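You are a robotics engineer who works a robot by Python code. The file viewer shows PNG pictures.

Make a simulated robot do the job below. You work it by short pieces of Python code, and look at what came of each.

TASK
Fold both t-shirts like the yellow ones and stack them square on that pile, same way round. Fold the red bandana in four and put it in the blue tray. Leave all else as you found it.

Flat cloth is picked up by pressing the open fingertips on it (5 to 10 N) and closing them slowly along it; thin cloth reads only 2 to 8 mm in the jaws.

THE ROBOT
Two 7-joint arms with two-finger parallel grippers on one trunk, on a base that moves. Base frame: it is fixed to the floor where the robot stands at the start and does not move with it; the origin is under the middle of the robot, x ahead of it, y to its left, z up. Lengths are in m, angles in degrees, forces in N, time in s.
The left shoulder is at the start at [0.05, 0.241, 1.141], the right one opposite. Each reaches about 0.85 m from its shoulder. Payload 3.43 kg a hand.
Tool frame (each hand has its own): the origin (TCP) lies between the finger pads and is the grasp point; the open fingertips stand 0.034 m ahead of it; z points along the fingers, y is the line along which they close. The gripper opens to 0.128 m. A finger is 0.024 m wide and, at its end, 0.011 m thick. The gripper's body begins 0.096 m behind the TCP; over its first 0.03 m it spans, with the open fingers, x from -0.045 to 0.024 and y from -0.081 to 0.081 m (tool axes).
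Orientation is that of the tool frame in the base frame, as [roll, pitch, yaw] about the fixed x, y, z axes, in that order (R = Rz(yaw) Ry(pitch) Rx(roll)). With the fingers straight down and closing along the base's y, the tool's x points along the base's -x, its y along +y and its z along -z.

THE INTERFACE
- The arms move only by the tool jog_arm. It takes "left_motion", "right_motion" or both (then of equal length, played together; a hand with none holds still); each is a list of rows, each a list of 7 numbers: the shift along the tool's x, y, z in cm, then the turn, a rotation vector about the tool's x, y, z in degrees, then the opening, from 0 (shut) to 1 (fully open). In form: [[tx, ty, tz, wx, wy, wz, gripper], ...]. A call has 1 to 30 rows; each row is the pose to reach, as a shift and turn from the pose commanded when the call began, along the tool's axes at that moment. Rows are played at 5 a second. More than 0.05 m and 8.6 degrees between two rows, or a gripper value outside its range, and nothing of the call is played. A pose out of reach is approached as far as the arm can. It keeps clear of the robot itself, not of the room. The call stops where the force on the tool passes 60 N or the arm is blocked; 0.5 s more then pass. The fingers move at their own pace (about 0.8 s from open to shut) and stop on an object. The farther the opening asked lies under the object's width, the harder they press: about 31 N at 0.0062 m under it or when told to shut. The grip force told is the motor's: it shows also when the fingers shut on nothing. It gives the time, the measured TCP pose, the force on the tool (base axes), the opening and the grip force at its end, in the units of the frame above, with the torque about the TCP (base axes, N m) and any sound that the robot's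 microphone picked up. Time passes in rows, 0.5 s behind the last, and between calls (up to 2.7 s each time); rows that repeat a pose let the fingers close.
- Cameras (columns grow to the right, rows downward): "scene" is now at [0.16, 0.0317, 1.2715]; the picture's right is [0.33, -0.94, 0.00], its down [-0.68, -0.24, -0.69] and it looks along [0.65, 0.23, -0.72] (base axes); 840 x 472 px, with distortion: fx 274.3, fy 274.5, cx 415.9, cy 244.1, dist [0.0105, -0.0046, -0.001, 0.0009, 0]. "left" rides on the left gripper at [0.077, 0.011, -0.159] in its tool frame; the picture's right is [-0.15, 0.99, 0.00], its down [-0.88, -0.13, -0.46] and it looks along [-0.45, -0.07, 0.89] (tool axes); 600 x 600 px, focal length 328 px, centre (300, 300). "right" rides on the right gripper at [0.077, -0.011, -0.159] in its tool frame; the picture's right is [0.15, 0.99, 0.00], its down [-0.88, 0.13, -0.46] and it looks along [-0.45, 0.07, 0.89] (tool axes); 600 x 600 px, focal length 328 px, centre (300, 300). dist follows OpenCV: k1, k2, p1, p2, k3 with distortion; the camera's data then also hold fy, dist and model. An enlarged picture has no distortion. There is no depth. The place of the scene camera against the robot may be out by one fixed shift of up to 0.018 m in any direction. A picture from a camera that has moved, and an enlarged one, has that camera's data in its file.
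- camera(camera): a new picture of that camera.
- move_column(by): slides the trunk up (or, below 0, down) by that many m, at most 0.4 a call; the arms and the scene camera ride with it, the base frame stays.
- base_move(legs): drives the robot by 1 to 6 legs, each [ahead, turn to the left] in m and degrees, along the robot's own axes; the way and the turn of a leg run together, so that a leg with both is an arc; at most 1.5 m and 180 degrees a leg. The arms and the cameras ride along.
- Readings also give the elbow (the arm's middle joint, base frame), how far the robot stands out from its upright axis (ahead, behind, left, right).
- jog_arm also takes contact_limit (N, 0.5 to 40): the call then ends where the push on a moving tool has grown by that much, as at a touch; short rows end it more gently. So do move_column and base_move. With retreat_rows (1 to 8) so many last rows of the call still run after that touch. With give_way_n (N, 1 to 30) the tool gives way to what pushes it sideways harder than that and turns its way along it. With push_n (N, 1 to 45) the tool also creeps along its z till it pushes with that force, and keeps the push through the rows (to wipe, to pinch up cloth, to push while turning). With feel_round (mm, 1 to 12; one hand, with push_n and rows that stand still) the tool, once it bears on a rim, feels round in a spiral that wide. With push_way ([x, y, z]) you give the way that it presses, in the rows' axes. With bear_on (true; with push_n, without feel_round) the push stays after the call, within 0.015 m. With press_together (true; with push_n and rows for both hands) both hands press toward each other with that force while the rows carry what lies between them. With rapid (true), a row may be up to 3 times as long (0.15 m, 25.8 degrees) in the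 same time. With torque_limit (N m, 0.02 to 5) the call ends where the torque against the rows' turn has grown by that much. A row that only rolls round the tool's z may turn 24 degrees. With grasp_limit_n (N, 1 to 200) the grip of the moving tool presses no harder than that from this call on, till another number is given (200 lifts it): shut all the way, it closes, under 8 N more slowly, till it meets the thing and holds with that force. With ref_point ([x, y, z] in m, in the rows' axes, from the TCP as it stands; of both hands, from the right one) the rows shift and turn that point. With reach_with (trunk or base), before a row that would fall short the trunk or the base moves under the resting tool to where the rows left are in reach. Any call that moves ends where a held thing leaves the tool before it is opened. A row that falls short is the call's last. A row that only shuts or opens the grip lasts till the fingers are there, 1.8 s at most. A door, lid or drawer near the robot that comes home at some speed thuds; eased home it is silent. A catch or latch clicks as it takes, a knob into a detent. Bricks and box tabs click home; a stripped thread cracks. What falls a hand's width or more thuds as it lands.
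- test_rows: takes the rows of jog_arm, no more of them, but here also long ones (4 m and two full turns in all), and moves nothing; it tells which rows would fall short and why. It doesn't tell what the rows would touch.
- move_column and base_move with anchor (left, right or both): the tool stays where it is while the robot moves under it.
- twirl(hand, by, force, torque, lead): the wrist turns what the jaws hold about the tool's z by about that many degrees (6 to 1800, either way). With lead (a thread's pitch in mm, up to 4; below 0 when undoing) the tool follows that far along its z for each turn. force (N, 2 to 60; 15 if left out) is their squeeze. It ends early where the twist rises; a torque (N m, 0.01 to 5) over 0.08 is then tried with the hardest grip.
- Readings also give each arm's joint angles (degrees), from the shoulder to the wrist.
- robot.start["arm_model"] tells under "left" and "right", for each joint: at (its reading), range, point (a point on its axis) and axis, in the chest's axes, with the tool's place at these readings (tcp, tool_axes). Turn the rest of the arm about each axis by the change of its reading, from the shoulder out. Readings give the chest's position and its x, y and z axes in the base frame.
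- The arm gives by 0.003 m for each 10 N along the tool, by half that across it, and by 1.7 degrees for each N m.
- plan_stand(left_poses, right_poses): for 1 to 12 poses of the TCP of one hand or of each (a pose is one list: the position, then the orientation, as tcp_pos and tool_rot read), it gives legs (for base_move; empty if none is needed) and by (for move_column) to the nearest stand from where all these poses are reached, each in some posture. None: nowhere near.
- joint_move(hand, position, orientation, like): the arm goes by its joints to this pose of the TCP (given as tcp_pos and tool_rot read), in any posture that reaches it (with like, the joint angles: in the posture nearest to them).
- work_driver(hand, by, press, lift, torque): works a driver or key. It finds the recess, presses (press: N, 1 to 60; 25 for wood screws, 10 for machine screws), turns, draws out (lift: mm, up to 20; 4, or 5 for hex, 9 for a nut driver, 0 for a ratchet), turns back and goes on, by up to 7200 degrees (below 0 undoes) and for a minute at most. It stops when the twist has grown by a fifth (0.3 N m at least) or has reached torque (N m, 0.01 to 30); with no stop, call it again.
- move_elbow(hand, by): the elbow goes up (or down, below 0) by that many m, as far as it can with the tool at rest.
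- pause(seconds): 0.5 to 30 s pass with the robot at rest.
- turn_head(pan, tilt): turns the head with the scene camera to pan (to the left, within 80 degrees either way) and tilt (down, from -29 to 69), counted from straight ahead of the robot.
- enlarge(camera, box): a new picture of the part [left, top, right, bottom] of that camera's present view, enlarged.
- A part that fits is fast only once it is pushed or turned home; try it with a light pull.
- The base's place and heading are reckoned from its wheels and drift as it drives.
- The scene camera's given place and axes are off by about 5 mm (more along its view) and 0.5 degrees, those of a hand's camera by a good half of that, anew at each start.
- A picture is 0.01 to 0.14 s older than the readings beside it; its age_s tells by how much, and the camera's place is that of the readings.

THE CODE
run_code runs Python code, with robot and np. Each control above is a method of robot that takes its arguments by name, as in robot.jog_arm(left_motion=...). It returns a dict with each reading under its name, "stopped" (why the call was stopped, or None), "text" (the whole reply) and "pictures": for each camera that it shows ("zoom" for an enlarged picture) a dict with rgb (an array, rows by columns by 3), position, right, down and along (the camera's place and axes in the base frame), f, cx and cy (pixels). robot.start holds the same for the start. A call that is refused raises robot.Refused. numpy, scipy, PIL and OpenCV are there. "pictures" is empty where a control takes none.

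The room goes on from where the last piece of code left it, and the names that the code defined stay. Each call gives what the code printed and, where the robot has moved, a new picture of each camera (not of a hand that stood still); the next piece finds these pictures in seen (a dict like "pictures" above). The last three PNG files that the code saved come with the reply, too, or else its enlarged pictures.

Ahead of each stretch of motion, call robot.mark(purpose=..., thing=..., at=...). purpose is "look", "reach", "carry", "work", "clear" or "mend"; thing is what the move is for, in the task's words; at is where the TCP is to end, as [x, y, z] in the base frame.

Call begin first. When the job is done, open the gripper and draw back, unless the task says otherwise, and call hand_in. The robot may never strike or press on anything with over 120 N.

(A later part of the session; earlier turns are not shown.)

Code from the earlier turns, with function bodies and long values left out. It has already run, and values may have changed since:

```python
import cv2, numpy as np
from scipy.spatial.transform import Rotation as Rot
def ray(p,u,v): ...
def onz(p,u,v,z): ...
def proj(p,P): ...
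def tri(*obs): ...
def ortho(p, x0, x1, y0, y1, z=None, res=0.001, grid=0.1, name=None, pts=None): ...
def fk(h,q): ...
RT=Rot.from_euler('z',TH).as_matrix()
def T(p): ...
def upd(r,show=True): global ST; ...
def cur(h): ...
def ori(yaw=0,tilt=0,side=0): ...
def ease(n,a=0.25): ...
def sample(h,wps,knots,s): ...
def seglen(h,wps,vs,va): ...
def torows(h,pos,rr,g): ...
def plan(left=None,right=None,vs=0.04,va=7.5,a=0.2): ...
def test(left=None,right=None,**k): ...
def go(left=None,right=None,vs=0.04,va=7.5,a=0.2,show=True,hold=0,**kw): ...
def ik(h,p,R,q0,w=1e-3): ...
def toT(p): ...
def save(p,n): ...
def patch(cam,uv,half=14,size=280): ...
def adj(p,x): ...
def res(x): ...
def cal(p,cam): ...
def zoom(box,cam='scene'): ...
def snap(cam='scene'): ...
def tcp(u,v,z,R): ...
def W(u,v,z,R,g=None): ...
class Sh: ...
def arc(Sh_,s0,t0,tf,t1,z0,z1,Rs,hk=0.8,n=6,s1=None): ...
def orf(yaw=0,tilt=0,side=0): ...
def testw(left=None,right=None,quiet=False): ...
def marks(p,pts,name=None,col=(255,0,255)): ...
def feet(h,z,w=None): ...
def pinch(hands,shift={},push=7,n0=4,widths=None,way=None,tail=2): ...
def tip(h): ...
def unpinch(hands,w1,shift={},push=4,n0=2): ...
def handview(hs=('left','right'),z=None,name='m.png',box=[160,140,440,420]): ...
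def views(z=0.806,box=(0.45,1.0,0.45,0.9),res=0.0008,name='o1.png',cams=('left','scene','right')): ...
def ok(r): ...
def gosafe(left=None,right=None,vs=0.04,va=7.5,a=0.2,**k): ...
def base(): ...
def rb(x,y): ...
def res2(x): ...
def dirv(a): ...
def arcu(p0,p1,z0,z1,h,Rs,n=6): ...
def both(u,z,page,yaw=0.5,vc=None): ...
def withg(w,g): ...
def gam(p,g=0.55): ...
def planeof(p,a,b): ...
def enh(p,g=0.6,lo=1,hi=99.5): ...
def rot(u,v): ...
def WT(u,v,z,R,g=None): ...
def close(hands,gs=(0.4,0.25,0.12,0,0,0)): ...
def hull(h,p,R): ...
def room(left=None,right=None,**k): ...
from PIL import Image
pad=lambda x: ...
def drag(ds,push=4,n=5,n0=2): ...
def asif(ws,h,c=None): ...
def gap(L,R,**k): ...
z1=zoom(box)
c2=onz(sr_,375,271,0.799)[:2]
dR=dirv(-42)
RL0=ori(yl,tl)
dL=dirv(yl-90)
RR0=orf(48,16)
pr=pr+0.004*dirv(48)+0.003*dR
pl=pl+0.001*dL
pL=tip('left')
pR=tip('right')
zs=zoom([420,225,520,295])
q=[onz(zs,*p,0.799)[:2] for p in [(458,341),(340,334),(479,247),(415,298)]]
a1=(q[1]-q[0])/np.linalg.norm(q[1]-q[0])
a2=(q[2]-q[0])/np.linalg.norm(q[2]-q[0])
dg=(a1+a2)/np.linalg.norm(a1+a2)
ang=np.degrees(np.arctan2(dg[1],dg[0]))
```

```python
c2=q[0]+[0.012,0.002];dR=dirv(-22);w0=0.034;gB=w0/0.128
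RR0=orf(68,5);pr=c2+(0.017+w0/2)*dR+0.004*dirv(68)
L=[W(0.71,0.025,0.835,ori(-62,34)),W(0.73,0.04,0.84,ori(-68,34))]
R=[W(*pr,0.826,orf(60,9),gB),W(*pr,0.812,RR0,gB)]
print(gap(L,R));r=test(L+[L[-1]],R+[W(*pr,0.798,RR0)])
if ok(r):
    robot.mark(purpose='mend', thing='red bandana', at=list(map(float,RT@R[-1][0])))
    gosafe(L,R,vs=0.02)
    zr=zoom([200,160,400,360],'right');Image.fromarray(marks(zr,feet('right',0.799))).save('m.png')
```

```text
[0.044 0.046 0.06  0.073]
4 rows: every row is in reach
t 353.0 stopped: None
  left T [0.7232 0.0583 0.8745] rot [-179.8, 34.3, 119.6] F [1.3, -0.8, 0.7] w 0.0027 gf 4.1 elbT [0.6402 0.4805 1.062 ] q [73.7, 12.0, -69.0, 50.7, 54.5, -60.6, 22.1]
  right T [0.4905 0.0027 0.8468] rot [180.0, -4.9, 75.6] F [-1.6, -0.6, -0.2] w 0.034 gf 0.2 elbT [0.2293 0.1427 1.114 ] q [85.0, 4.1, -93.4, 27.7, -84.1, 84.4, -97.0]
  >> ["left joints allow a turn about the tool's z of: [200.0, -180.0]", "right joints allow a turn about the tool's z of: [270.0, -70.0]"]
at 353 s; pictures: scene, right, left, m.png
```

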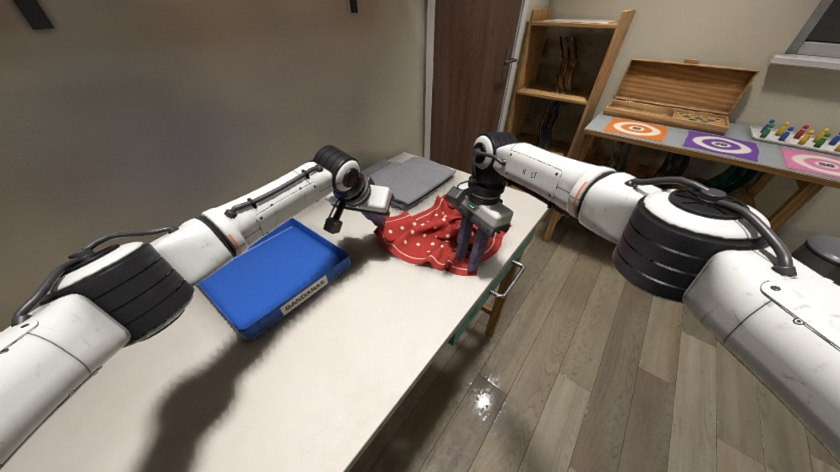

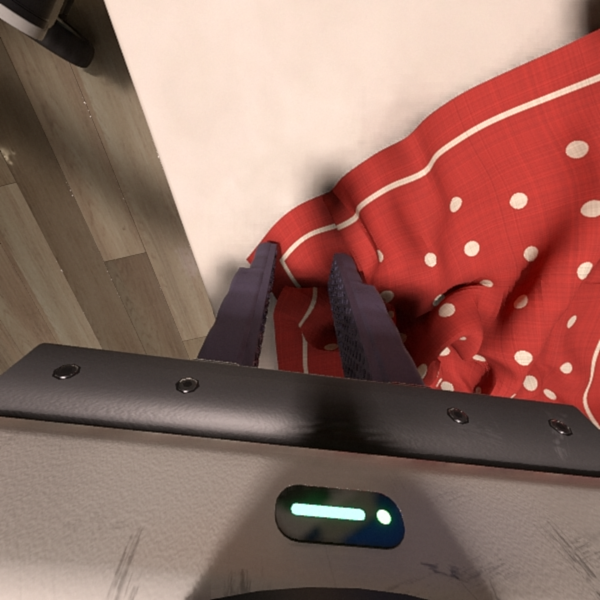

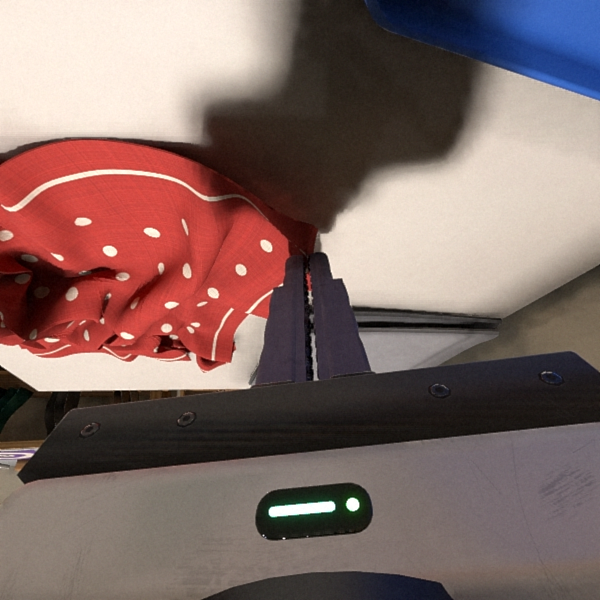

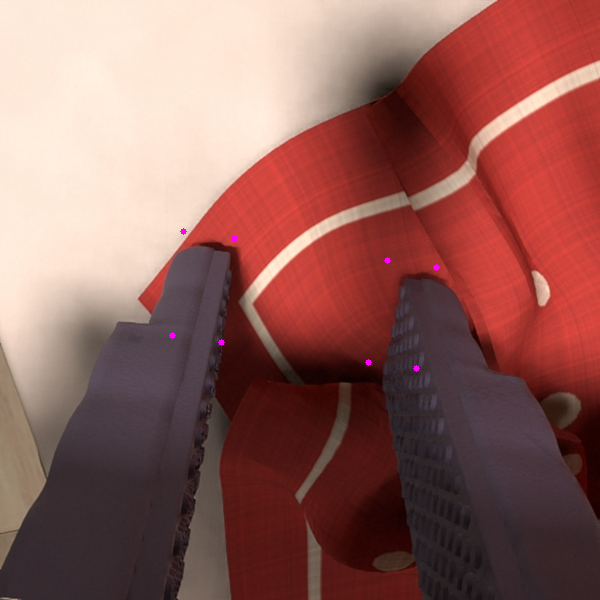

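```python
pr=pr+0.003*dirv(68)-0.002*dR
gosafe(None,[W(*pr,0.803,RR0)],vs=0.012,show=False)
pinch(['right'],{},push=7,tail=3,widths=[0.030,0.026,0.022,0.018,0.014,0.0])
zr=zoom([200,160,400,360],'right');save(zr,'m.png');print(tip('right'))
```

```text
t 357.0 stopped: None
  left T [0.723  0.0587 0.8751] rot [-179.9, 34.3, 119.6] F [2.0, -0.6, 0.5] w 0.0027 gf 3.8 elbT [0.6401 0.4796 1.063 ] q [73.7, 11.9, -69.0, 50.6, 54.5, -60.7, 22.2]
  right T [0.4913 0.0059 0.8363] rot [179.5, -4.9, 75.3] F [0.4, 0.1, 7.1] w 0.0021 gf 31.2 elbT [0.2272 0.1419 1.108 ] q [84.0, 4.7, -93.6, 29.2, -84.4, 82.9, -95.7]
  >> ['left_mean force: [1.95, -0.65, 0.39]', 'right_mean force: [-0.08, 1.0, 6.52]', "right joints allow a turn about the tool's z of: [270.0, -70.0]"]
[0.4927 0.0084 0.8014]
at 357 s; pictures: scene, right, m.png
```

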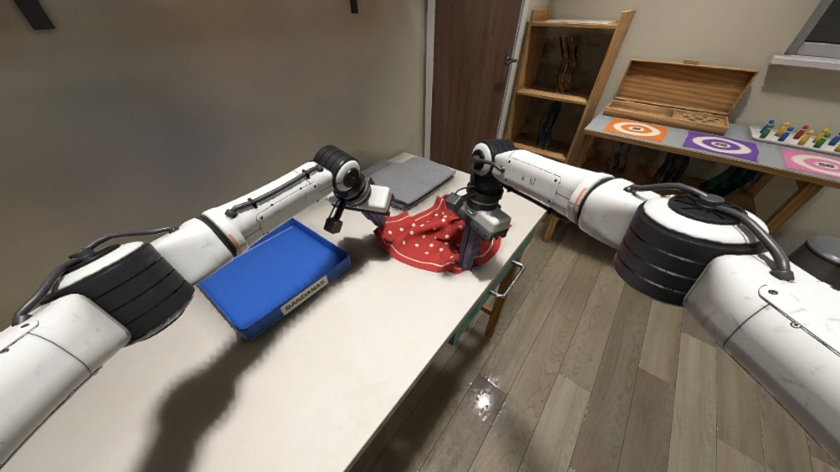

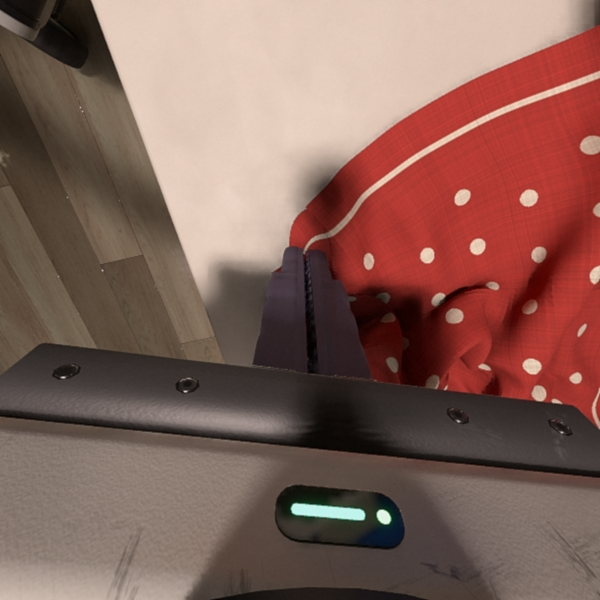

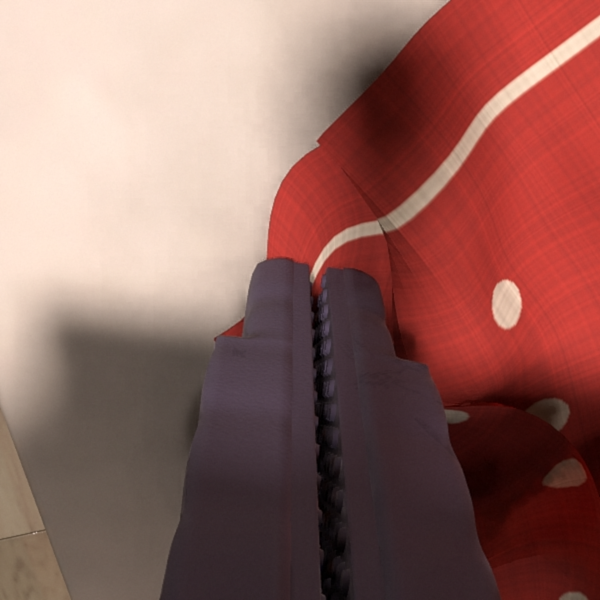

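```python
def pg(R,page,yaw=0,lean=0):
    "R given for heading 0; page: fingers swing ahead; lean: fingers swing to the left; then all turned by yaw"
    return Rot.from_euler('z',yaw,degrees=True).as_matrix()@Rot.from_euler('y',-page,degrees=True).as_matrix()@Rot.from_euler('x',lean,degrees=True).as_matrix()@R
BL=ori(36,0);BR=orf(132,0)
def pair(c,z,page,yaw,half,lean=0):
    d=dirv(yaw+90)*half
    return WT(c[0]+d[0],c[1]+d[1],z,pg(BL,page,yaw,-lean)),WT(c[0]-d[0],c[1]-d[1],z,pg(BR,page,yaw,lean))
h0=base()[1]
P=[pair((0.61,0.05),0.93,30,-75,0.132),pair((0.58,0.10),1.06,42,-62,0.138),pair(rb(0.55,0.0),1.19,52,h0,0.14)]
L=[p[0] for p in P];R=[p[1] for p in P]
room(L,R);print(gap(L,R));test(L,R)
```

```text
left shelf gap 0.102 max v 0.486 max u 0.808 min z 0.843 min z over pile None
right shelf gap 0.259 max v 0.312 max u 0.573 min z 0.808 min z over pile None
[0.067 0.064 0.068 0.079 0.081 0.077 0.081 0.084 0.086 0.089 0.09  0.091 0.091 0.091]
14 rows: every row is in reach
at 357 s; pictures: scene
```

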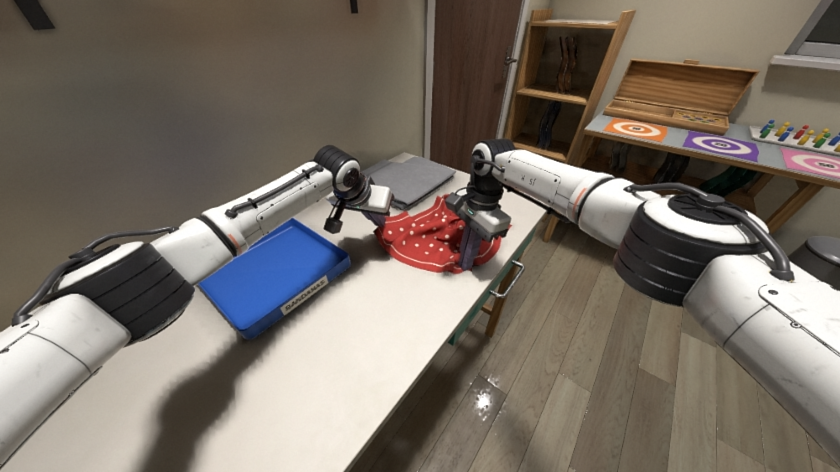

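```python
P=[pair((0.61,0.05),0.93,30,-75,0.128),pair((0.59,0.11),1.06,42,-62,0.133),pair(rb(0.55,0.05),1.19,52,h0,0.136)]
L=[p[0] for p in P];R=[p[1] for p in P]
robot.mark(purpose='carry', thing='red bandana', at=list(map(float,RT@L[-1][0])))
gosafe(L,R,vs=0.03)
z1=zoom([230,20,560,330]);save(z1,'z1.png')
```

```text
t 361.0 stopped: None
  left T [0.6735 0.2833 1.2112] rot [-143.4, 39.3, -174.6] F [1.2, 1.7, -0.8] w 0.0027 gf 3.8 elbT [0.72   0.6214 1.193 ] q [99.6, 42.3, -56.9, 114.8, 63.1, -103.7, 96.5]
  right T [0.4608 0.1132 1.2082] rot [137.0, 31.6, 75.2] F [-0.6, -0.8, -1.2] w 0.0019 gf 30.7 elbT [0.0791 0.1279 1.307 ] q [125.7, 28.5, -89.5, 107.3, -105.2, 87.2, -53.3]
  >> ["left joints allow a turn about the tool's z of: [270.0, -80.0]", "right joints allow a turn about the tool's z of: [240.0, -120.0]"]
at 361 s; pictures: scene, right, left, z1.png
```

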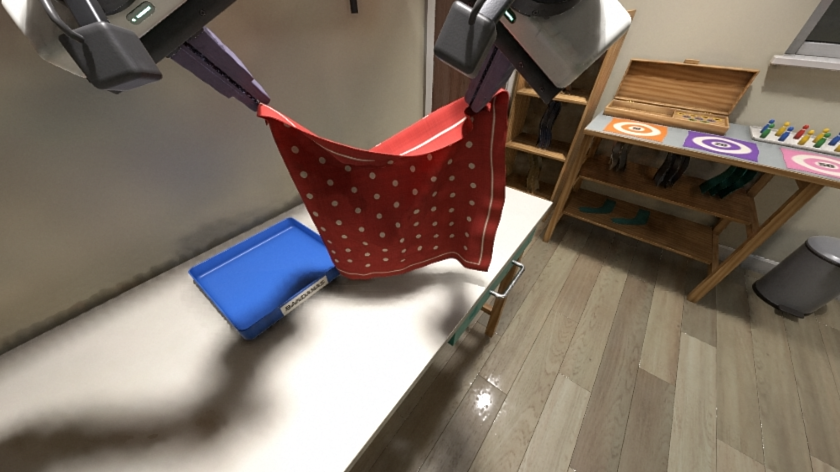

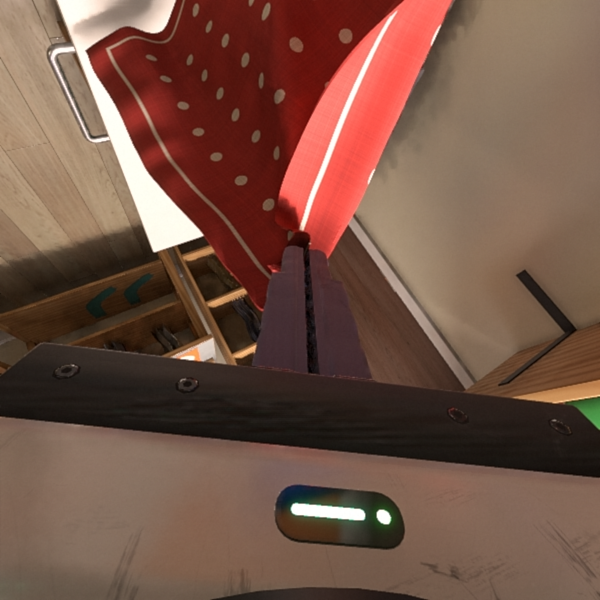

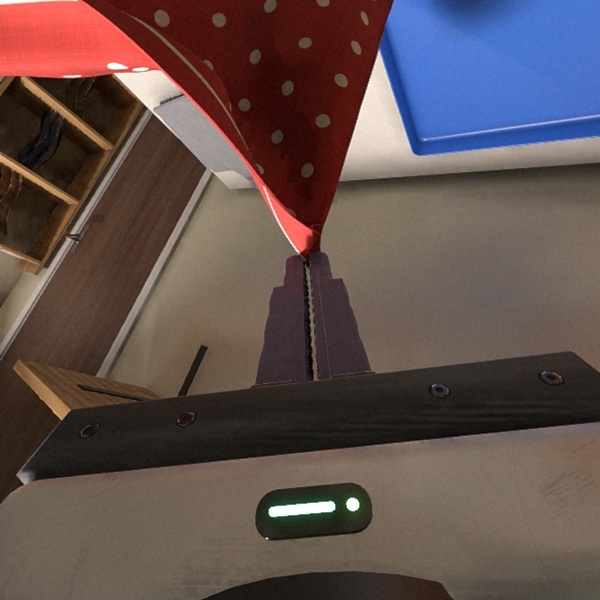

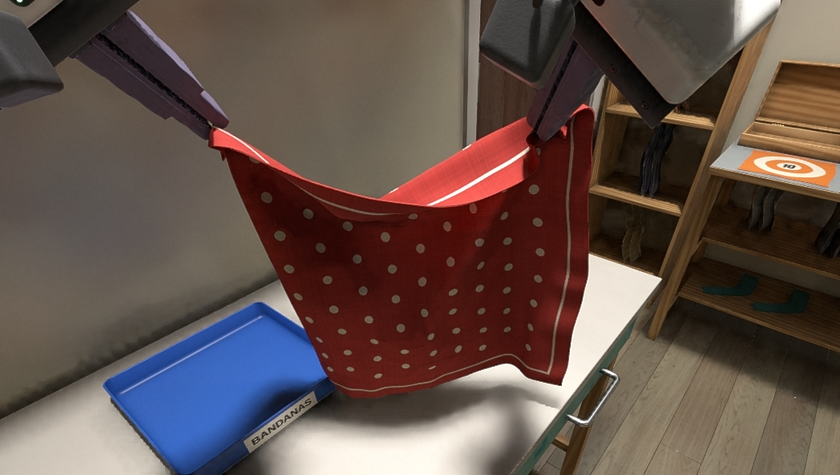

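```python
sr_=snap('right');sl_=snap('left')
b,e=tri((z1,562,385),(sr_,86,51));print(b,e)
w,e=tri((z1,551,374),(sr_,105,49));print(w,e)
tl=cur('left')[0]+0.034*cur('left')[1][:,2];tr=cur('right')[0]+0.034*cur('right')[1][:,2]
print(tl,tr,np.linalg.norm(tl-tr),np.linalg.norm(b-tr),np.linalg.norm(w-tr))
# top edge on the vertical plane through both grips
n=np.cross(tl-tr,[0,0,1]);n/=np.linalg.norm(n)
def onp(p,u,v):
    o,d=ray(p,u,v);return o+d*((tr-o)@n)/(d@n)
pts=[onp(z1,*q) for q in [(217,128),(270,165),(330,190),(400,203),(450,205),(500,185),(533,145)]]
print(np.round(pts,3),sum(np.linalg.norm(a-b_) for a,b_ in zip(pts,pts[1:])))
print(onp(z1,345,398),onp(z1,330,378))
```

```text
[0.4241 0.0235 0.8357] [0.005532020119128746, 0.00553202011912879]
[0.4397 0.0363 0.8591] [0.00613345301716555, 0.006133453017165677]
[0.6901 0.2625 1.1901] [0.4774 0.0924 1.187 ] 0.27236593681046095 0.3619451001735916 0.3347694681234565
[[0.684 0.258 1.183]
 [0.657 0.236 1.152]
 [0.619 0.205 1.129]
 [0.569 0.166 1.116]
 [0.532 0.136 1.114]
 [0.496 0.107 1.133]
 [0.475 0.091 1.168]] 0.306861389580503
[0.6459 0.2271 0.8382] [0.656  0.2352 0.8784]
at 363 s; pictures: none, as the robot has not moved
```

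```python
H=0.157;VB=0.66
for hd in (0,6,12):
  for u0,p0 in [(0.52,20),(0.56,25),(0.60,30),(0.60,40)]:
    P=[pair((0.66,VB),1.20,45,0,H),pair((u0,VB),1.17,p0,0,H),pair((u0+0.01,VB),1.14,p0,0,H),pair((u0+0.1,VB),1.06,35,0,H),pair((u0+0.2,VB),0.96,40,0,H),pair((u0+0.23,VB),0.94,40,0,H),pair((u0+0.12,VB),0.91,15,0,H),pair((u0+0.03,VB),0.805,0,0,H)]
    r=testw(asif([p[0] for p in P],hd),asif([p[1] for p in P],hd),quiet=True);print(hd,u0,p0,r['text'][:260].replace('\n',' | '))
```

```text
0 0.52 20 right hand would fall short: row 2 (row 2: the arm would meet the robot's body; short by 0.032 m and 6.0 degrees; another posture of the arm reaches the last pose; with reach_with the robot looks for a place from which the rows are in reach)
0 0.56 25 every row is in reach
0 0.6 30 every row is in reach
0 0.6 40 every row is in reach
6 0.52 20 right hand would fall short: row 2 (row 2: the arm would meet the robot's body; short by 0.028 m and 5.0 degrees; another posture of the arm reaches the last pose; with reach_with the robot looks for a place from which the rows are in reach)
6 0.56 25 every row is in reach
6 0.6 30 every row is in reach
6 0.6 40 every row is in reach
12 0.52 20 right hand would fall short: row 2 (row 2: the arm would meet the robot's body; short by 0.008 m and 2.0 degrees; another posture of the arm reaches the last pose; with reach_with the robot looks for a place from which the rows are in reach)
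12 0.56 25 every row is in reach
12 0.6 30 every row is in reach
12 0.6 40 every row is in reach
at 363 s; pictures: scene
```

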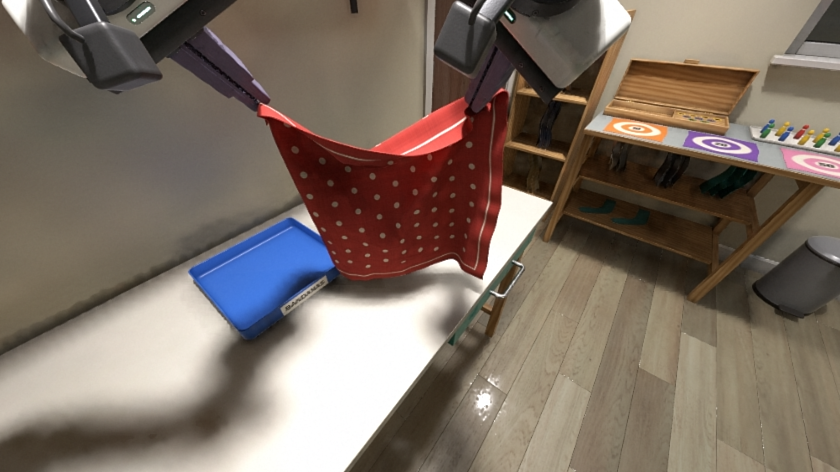

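```python
P=[pair(rb(0.43,0.10),1.22,38,h0,H)]
L=[p[0] for p in P];R=[p[1] for p in P];room(L,R)
robot.mark(purpose='carry', thing='red bandana', at=list(map(float,RT@np.array([0.65,0.82,1.24]))))
gosafe(L,R,vs=0.025)
upd(robot.base_move(legs=[[0.045,51]]));print(base(),tip('left'),tip('right'))
sc=snap();ortho(sc,0.38,1.05,0.1,1.2,z=0.80,res=0.001,grid=0.05,name='o1.png');
```

```text
left shelf gap 0.101 max v 0.614 max u 0.708 min z 1.175 min z over pile None
right shelf gap 0.295 max v 0.420 max u 0.495 min z 1.171 min z over pile None
t 365.0 stopped: None
  left T [0.6577 0.4177 1.2457] rot [-155.1, 30.1, 178.4] F [0.3, 1.7, 0.8] w 0.0027 gf 3.8 elbT [0.7063 0.7331 1.255 ] q [126.9, 58.5, -69.6, 115.9, 98.0, -107.6, 94.7]
  right T [0.4103 0.2224 1.2472] rot [149.9, 24.1, 81.2] F [0.5, -1.5, 0.0] w 0.0019 gf 31.1 elbT [0.0886 0.1619 1.35  ] q [134.3, 22.7, -79.2, 104.1, -80.7, 101.0, -49.2]
  >> ["left joints allow a turn about the tool's z of: [260.0, -80.0]", "right joints allow a turn about the tool's z of: [230.0, -120.0]"]
t 367.9 stopped: None
  left T [0.65   0.8115 1.2458] rot [-155.1, 30.1, -130.8] F [-1.3, 1.6, 0.8] w 0.0027 gf 4.0 elbT [0.4367 1.0485 1.255 ] q [126.8, 58.4, -69.5, 115.9, 97.9, -107.7, 94.7]
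  right T [0.6457 0.497  1.2467] rot [150.2, 24.4, 132.1] F [1.2, 0.6, -2.3] w 0.0019 gf 30.6 elbT [0.4892 0.2107 1.351 ] q [134.3, 22.4, -79.3, 103.9, -80.8, 101.2, -49.4]
(array([0.2393, 0.559 ]), -1.1000000000000005) [0.6711 0.8112 1.2131] [0.6665 0.4966 1.2149]
at 368 s; pictures: scene, right, left, o1.png
```

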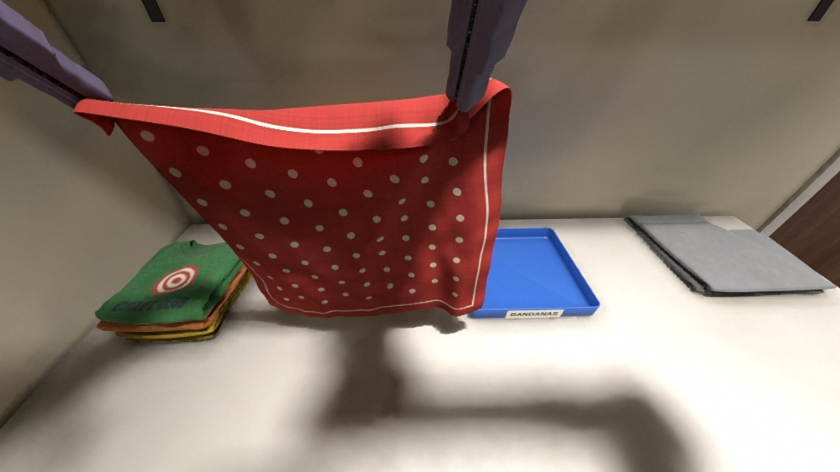

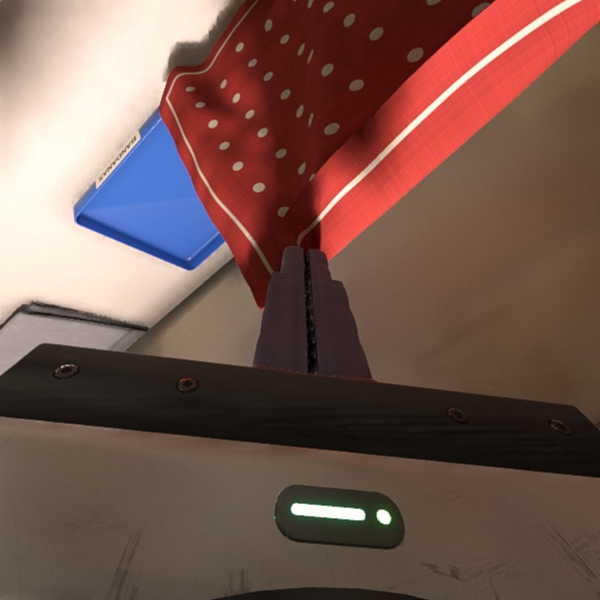

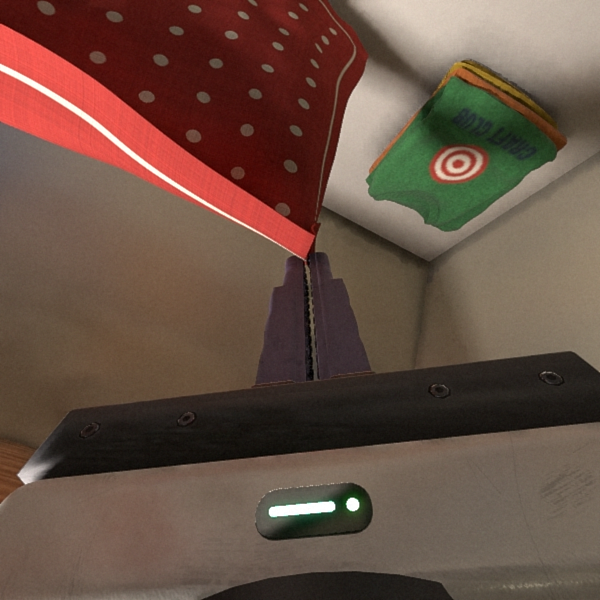

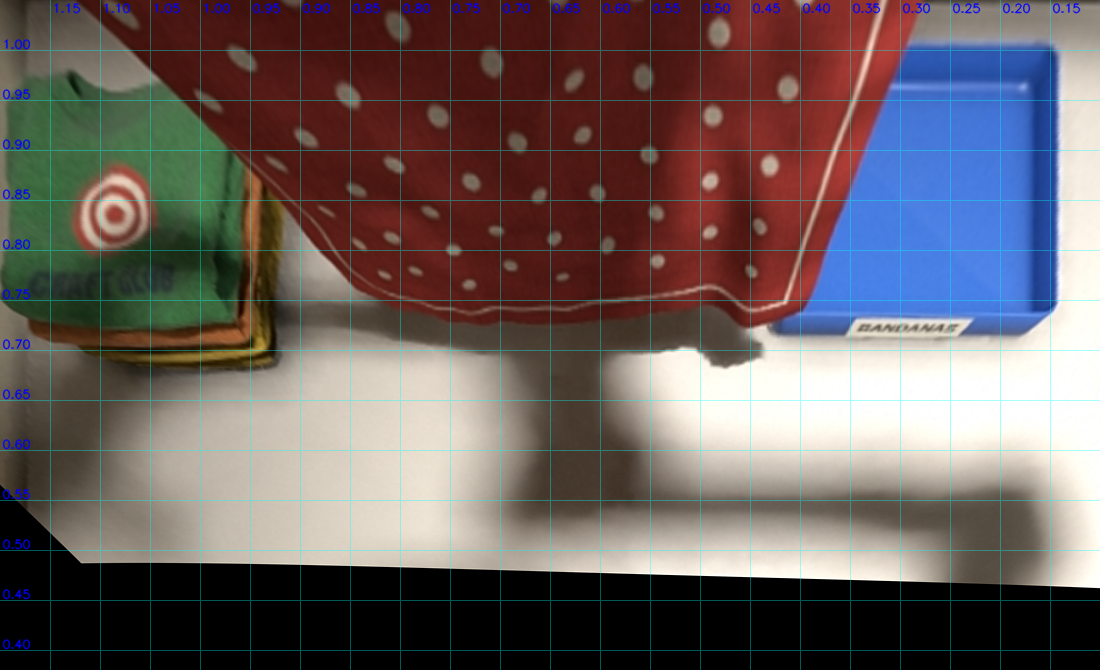

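```python
VB=0.672;u0=0.585;H=0.159
P=[pair((0.615,VB-0.005),1.205,30,0,H),pair((u0,VB),1.18,24,0,H),pair((u0+0.005,VB),1.155,24,0,H),pair((u0+0.045,VB),1.125,28,0,H),pair((u0+0.12,VB),1.06,32,0,H),pair((u0+0.20,VB),0.985,35,0,H),pair((u0+0.27,VB),0.92,35,0,H)]
L=[p[0] for p in P];R=[p[1] for p in P];room(L,R)
robot.mark(purpose='work', thing='red bandana', at=list(map(float,RT@L[-1][0])))
gosafe(L,R,vs=0.022)
upd(robot.turn_head(pan=8,tilt=52),False)
sc=snap();ortho(sc,0.45,1.0,0.38,0.95,z=0.799,res=0.0006,grid=0.05,name='o1.png');
```

```text
left shelf gap 0.129 max v 0.923 max u 0.877 min z 0.904 min z over pile 1.02
right shelf gap 0.128 max v 0.614 max u 0.880 min z 0.903 min z over pile None
24 right hand would fall short: row 5, 6, 7 (row 5: the arm would meet the robot's body; short by 0.023 m and 4.0 degrees; another posture of the arm reaches the last pose; with reach_with the robot looks for a place from which the rows are in reach)
Traceback (most recent call last):
  File "code160", line 5, in <module>
    gosafe(L,R,vs=0.022)
    ~~~~~~^^^^^^^^^^^^^^
  File "code39", line 7, in gosafe
    if not ok(r): print(n,r['text']);raise RuntimeError('would fall short')
                                     ^^^^^^^^^^^^^^^^^^^^^^^^^^^^^^^^^^^^^^
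RuntimeError: would fall short
at 368 s; pictures: scene
```

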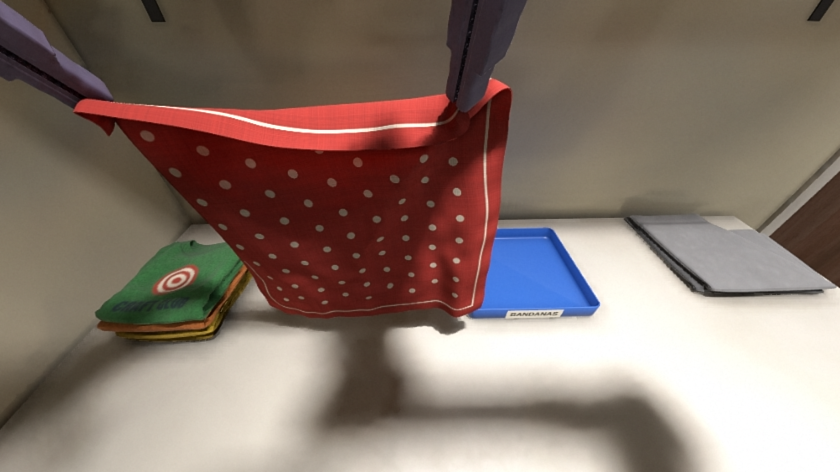

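```python
u0=0.595
for ln in (8,14,20):
    P=[pair((0.62,VB-0.005),1.205,30,0,H,ln*0.7),pair((u0,VB),1.18,24,0,H,ln),pair((u0+0.005,VB),1.155,24,0,H,ln),pair((u0+0.045,VB),1.125,28,0,H,ln),pair((u0+0.12,VB),1.06,32,0,H,ln*0.7),pair((u0+0.20,VB),0.985,35,0,H,ln*0.4),pair((u0+0.27,VB),0.92,35,0,H)]
    L=[p[0] for p in P];R=[p[1] for p in P]
    r=test(L,R,vs=0.022)
    if ok(r): break
room(L,R)
if ok(r):
    robot.mark(purpose='work', thing='red bandana', at=list(map(float,RT@L[-1][0])))
    gosafe(L,R,vs=0.022)
    upd(robot.turn_head(pan=8,tilt=52),False)
    sc=snap();ortho(sc,0.45,1.0,0.38,0.95,z=0.799,res=0.0006,grid=0.05,name='o1.png');
```

```text
24 rows: right hand would fall short: row 5 (row 5: the arm would meet the robot's body; short by 0.008 m and 2.0 degrees; another posture of the arm reaches the last pose; with reach_with the robot looks for a place from which the rows are in reach)
24 rows: right hand would fall short: row 5 (row 5: the arm would meet the robot's body; short by 0.007 m and 2.0 degrees; another posture of the arm reaches the last pose; with reach_with the robot looks for a place from which the rows are in reach)
24 rows: right hand would fall short: row 5 (row 5: the arm would meet the robot's body; short by 0.004 m and 1.0 degrees; another posture of the arm reaches the last pose; with reach_with the robot looks for a place from which the rows are in reach)
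left shelf gap 0.122 max v 1.002 max u 0.887 min z 0.904 min z over pile 1.02
right shelf gap 0.116 max v 0.614 max u 0.890 min z 0.903 min z over pile None
at 369 s; pictures: scene
```

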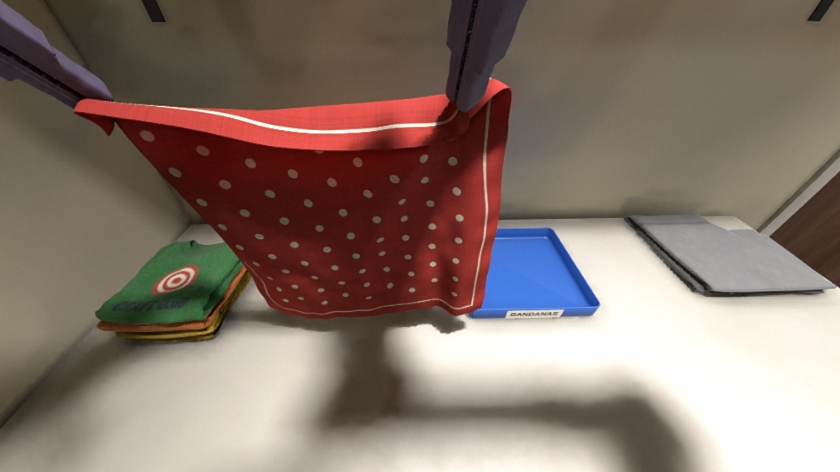

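```python
u0=0.612;ln=8
P=[pair((0.635,VB-0.005),1.205,30,0,H,ln*0.7),pair((u0,VB),1.18,24,0,H,ln),pair((u0+0.005,VB),1.155,24,0,H,ln),pair((u0+0.045,VB),1.125,28,0,H,ln),pair((u0+0.12,VB),1.06,32,0,H,ln*0.7),pair((u0+0.20,VB),0.985,35,0,H,ln*0.4),pair((u0+0.265,VB),0.925,38,0,H)]
L=[p[0] for p in P];R=[p[1] for p in P]
r=test(L,R,vs=0.022);room(L,R)
if ok(r):
    robot.mark(purpose='work', thing='red bandana', at=list(map(float,RT@L[-1][0])))
    gosafe(L,R,vs=0.022)
    upd(robot.turn_head(pan=8,tilt=52),False)
    sc=snap();ortho(sc,0.45,1.0,0.38,0.95,z=0.799,res=0.0006,grid=0.05,name='o1.png');
```

```text
22 rows: every row is in reach
left shelf gap 0.118 max v 0.948 max u 0.899 min z 0.908 min z over pile 1.021
right shelf gap 0.112 max v 0.614 max u 0.901 min z 0.906 min z over pile None
t 373.6 stopped: None
  left T [0.856  0.831  0.9514] rot [-155.4, 29.6, -130.0] F [-1.7, 1.1, 0.4] w 0.0027 gf 4.2 elbT [0.4914 1.0353 1.143 ] q [90.6, 55.1, -91.4, 100.6, 60.6, -64.2, 89.9]
  right T [0.8564 0.5132 0.9513] rot [149.9, 24.5, 132.9] F [1.1, -0.7, -0.5] w 0.0019 gf 30.7 elbT [0.5825 0.246  1.189 ] q [99.7, 15.3, -103.9, 86.7, -117.9, 68.4, -53.0]
  >> ["left joints allow a turn about the tool's z of: [270.0, -90.0]", "right joints allow a turn about the tool's z of: [260.0, -120.0]"]
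at 375 s; pictures: scene, right, left, o1.png
```

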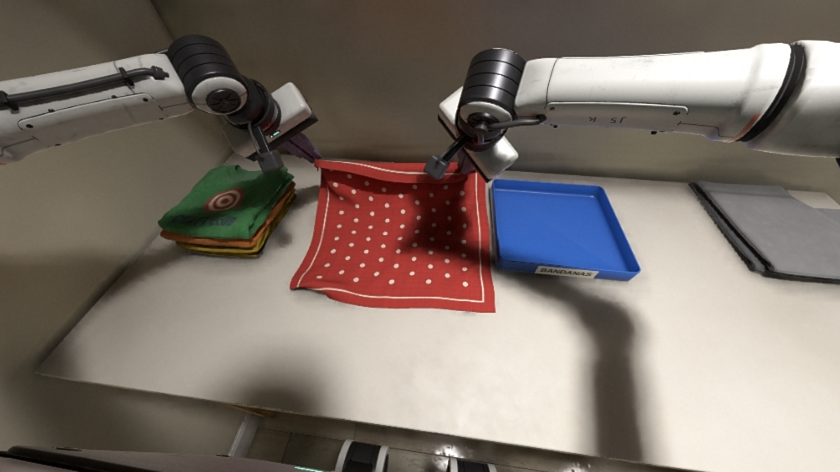

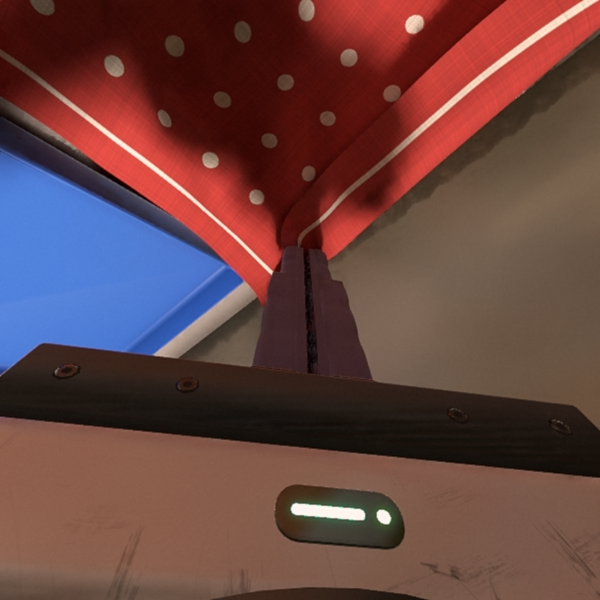

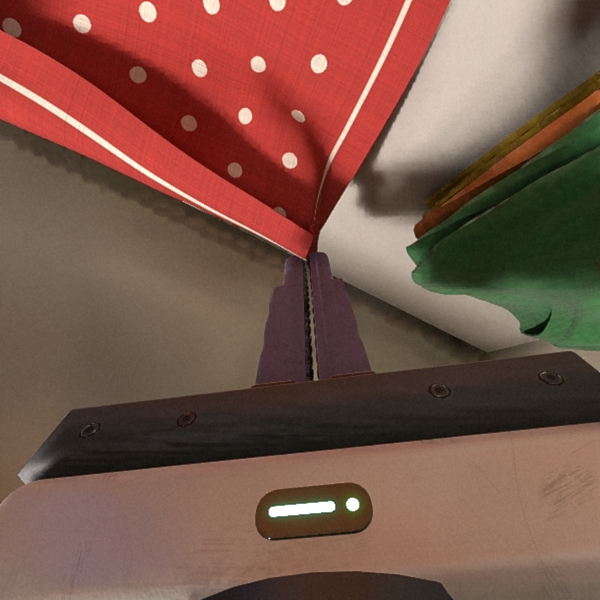

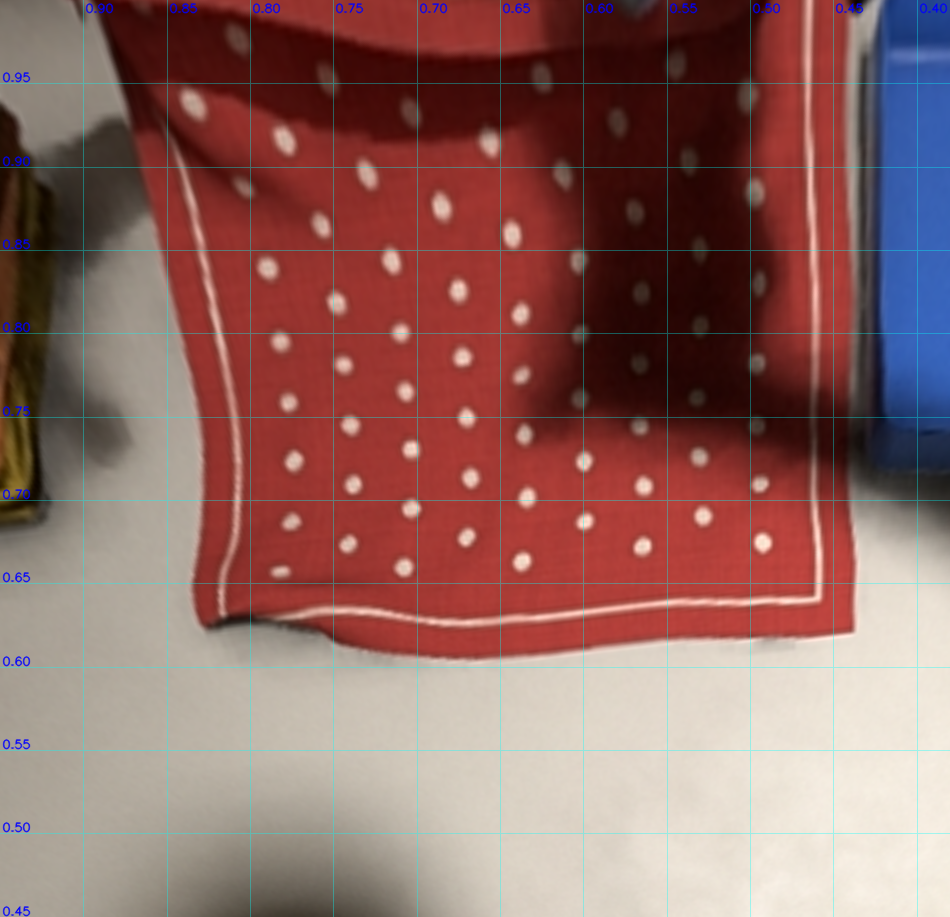

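```python
P=[pair((0.92,VB+0.008),0.922,42,0,H),pair((0.965,VB+0.018),0.915,48,0,H)]
L=[p[0] for p in P];R=[p[1] for p in P];room(L,R)
gosafe(L,R,vs=0.015)
z1=zoom([270,170,520,330]);save(z1,'z1.png')
ortho(z1,0.55,1.0,0.38,0.95,z=0.799,res=0.0006,grid=0.05,name='o1.png');
```

```text
left shelf gap 0.188 max v 0.941 max u 0.983 min z 0.895 min z over pile 0.994
right shelf gap 0.188 max v 0.632 max u 0.985 min z 0.892 min z over pile None
t 376.6 stopped: None
  left T [0.9397 0.8489 0.938 ] rot [-147.0, 37.1, -125.2] F [-1.9, 1.6, -0.3] w 0.0027 gf 4.4 elbT [0.5148 1.0131 1.125 ] q [85.5, 48.9, -91.8, 85.0, 50.9, -49.5, 88.8]
  right T [0.9392 0.5311 0.938 ] rot [140.3, 29.6, 128.1] F [0.8, -1.6, -0.3] w 0.0019 gf 30.8 elbT [0.5926 0.2921 1.16  ] q [94.2, 6.6, -106.4, 67.6, -128.2, 57.9, -53.6]
  >> ["left joints allow a turn about the tool's z of: [290.0, -160.0]", "right joints allow a turn about the tool's z of: [250.0, -130.0]"]
at 377 s; pictures: scene, right, left, z1.png, o1.png
```

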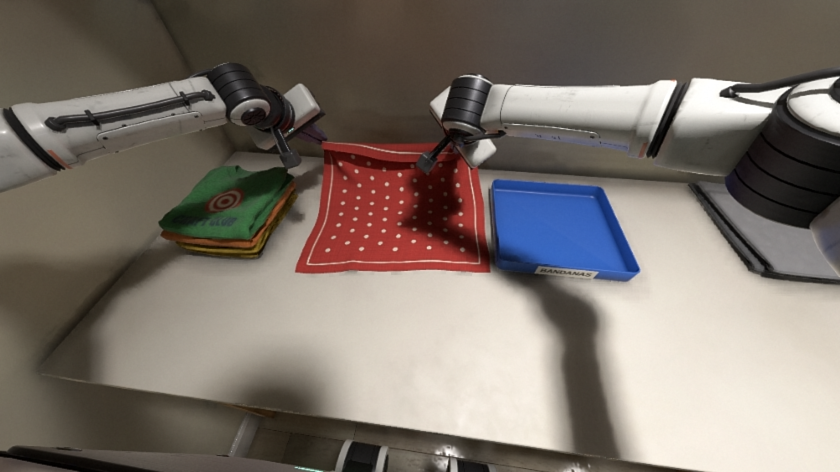

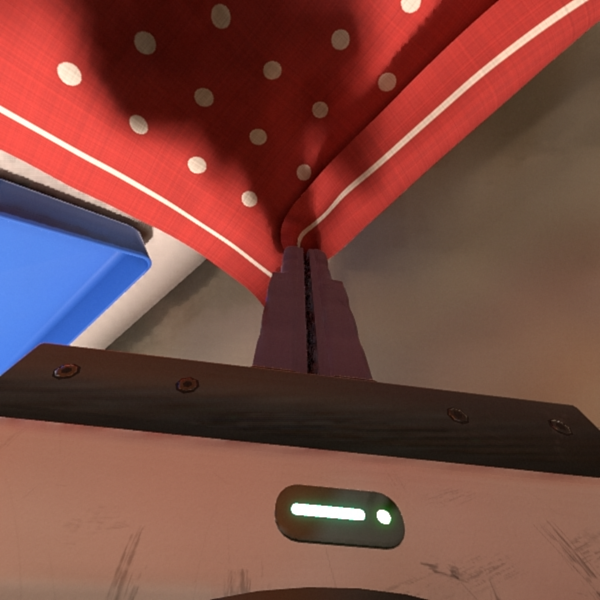

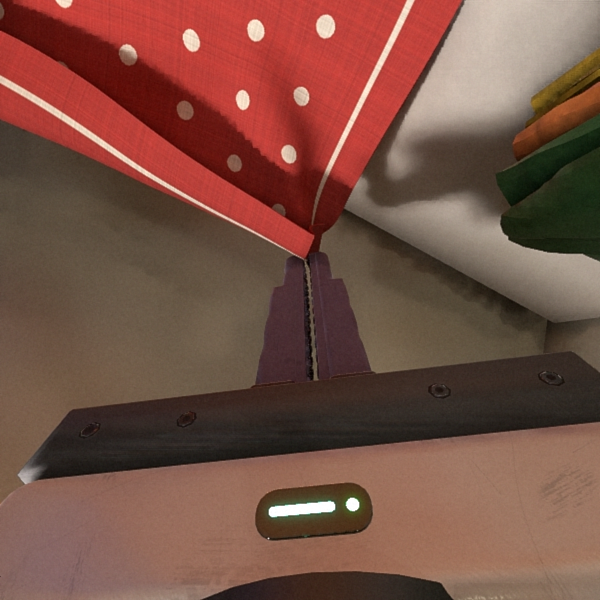

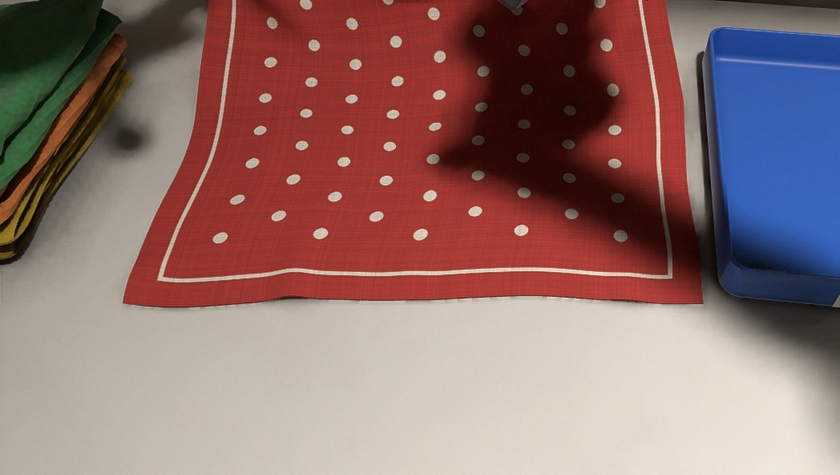

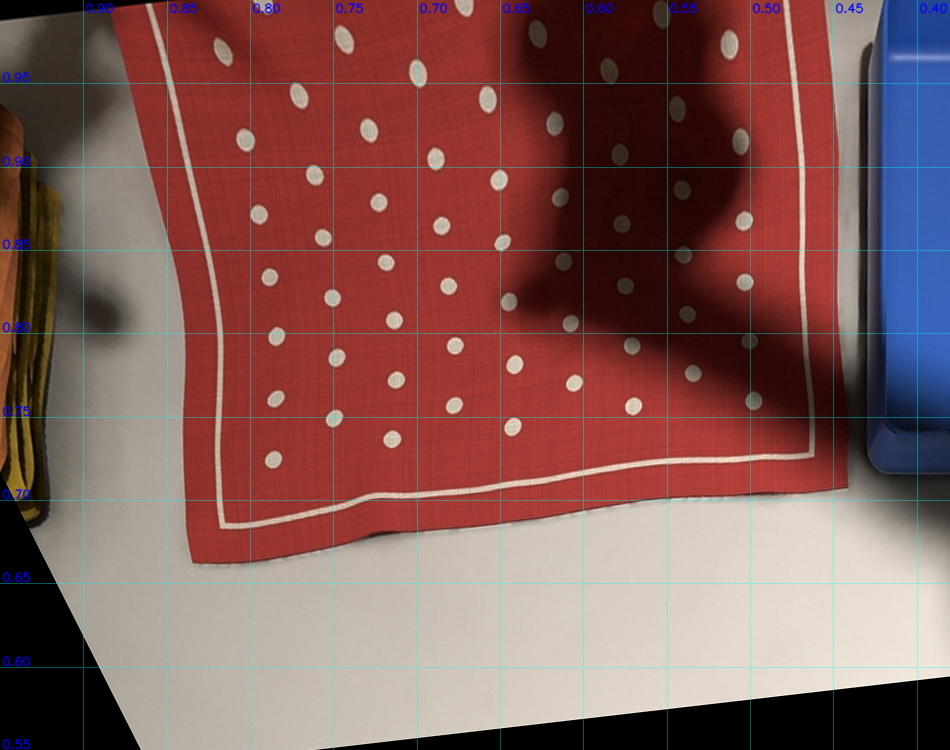

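```python
def pairB(c,z,page,yaw,half,tl=0,tr=0):
    d=dirv(yaw+90)*half
    return W(c[0]+d[0],c[1]+d[1],z,pg(ori(36,tl),page,yaw)),W(c[0]-d[0],c[1]-d[1],z,pg(orf(132,tr),page,yaw))
P=[pairB((0.915,0.678),0.908,34,3,0.16,6,1),pairB((0.85,0.664),0.905,18,6,0.161,14,2),pairB((0.785,0.652),0.878,6,7.5,0.163,22,4),pairB((0.745,0.646),0.845,0,7.9,0.164,28,5),pairB((0.727,0.644),0.824,0,7.9,0.1645,30,5)]
L=[p[0] for p in P];R=[p[1] for p in P];room(L,R);print(gap(L,R).min())
robot.mark(purpose='work', thing='red bandana', at=list(map(float,RT@L[-1][0])))
gosafe(L,R,vs=0.022,va=6)
views(0.80,(0.6,0.97,0.38,0.92),0.0008)
zl,zr=handview(z=0.80,box=[140,120,460,440])
```

```text
left shelf gap 0.179 max v 0.936 max u 0.973 min z 0.824 min z over pile 0.998
right shelf gap 0.165 max v 0.628 max u 0.978 min z 0.824 min z over pile None
0.11
t 380.0 stopped: None
  left T [0.6924 0.7948 0.8582] rot [-179.5, 30.0, -128.5] F [-0.9, -0.8, 1.2] w 0.0027 gf 4.1 elbT [0.528  0.9983 1.122 ] q [86.6, 45.1, -101.9, 121.4, 55.0, -95.4, 123.7]
  right T [0.7522 0.4788 0.8593] rot [179.9, -4.9, 147.3] F [1.2, 3.5, -0.2] w 0.0019 gf 31.5 elbT [0.5826 0.2309 1.133 ] q [89.1, 18.1, -97.2, 74.8, -84.0, 82.0, -85.0]
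  >> ["left joints allow a turn about the tool's z of: [310.0, -70.0]", "right joints allow a turn about the tool's z of: [260.0, -80.0]"]
at 380 s; pictures: scene, right, left, m.png
```

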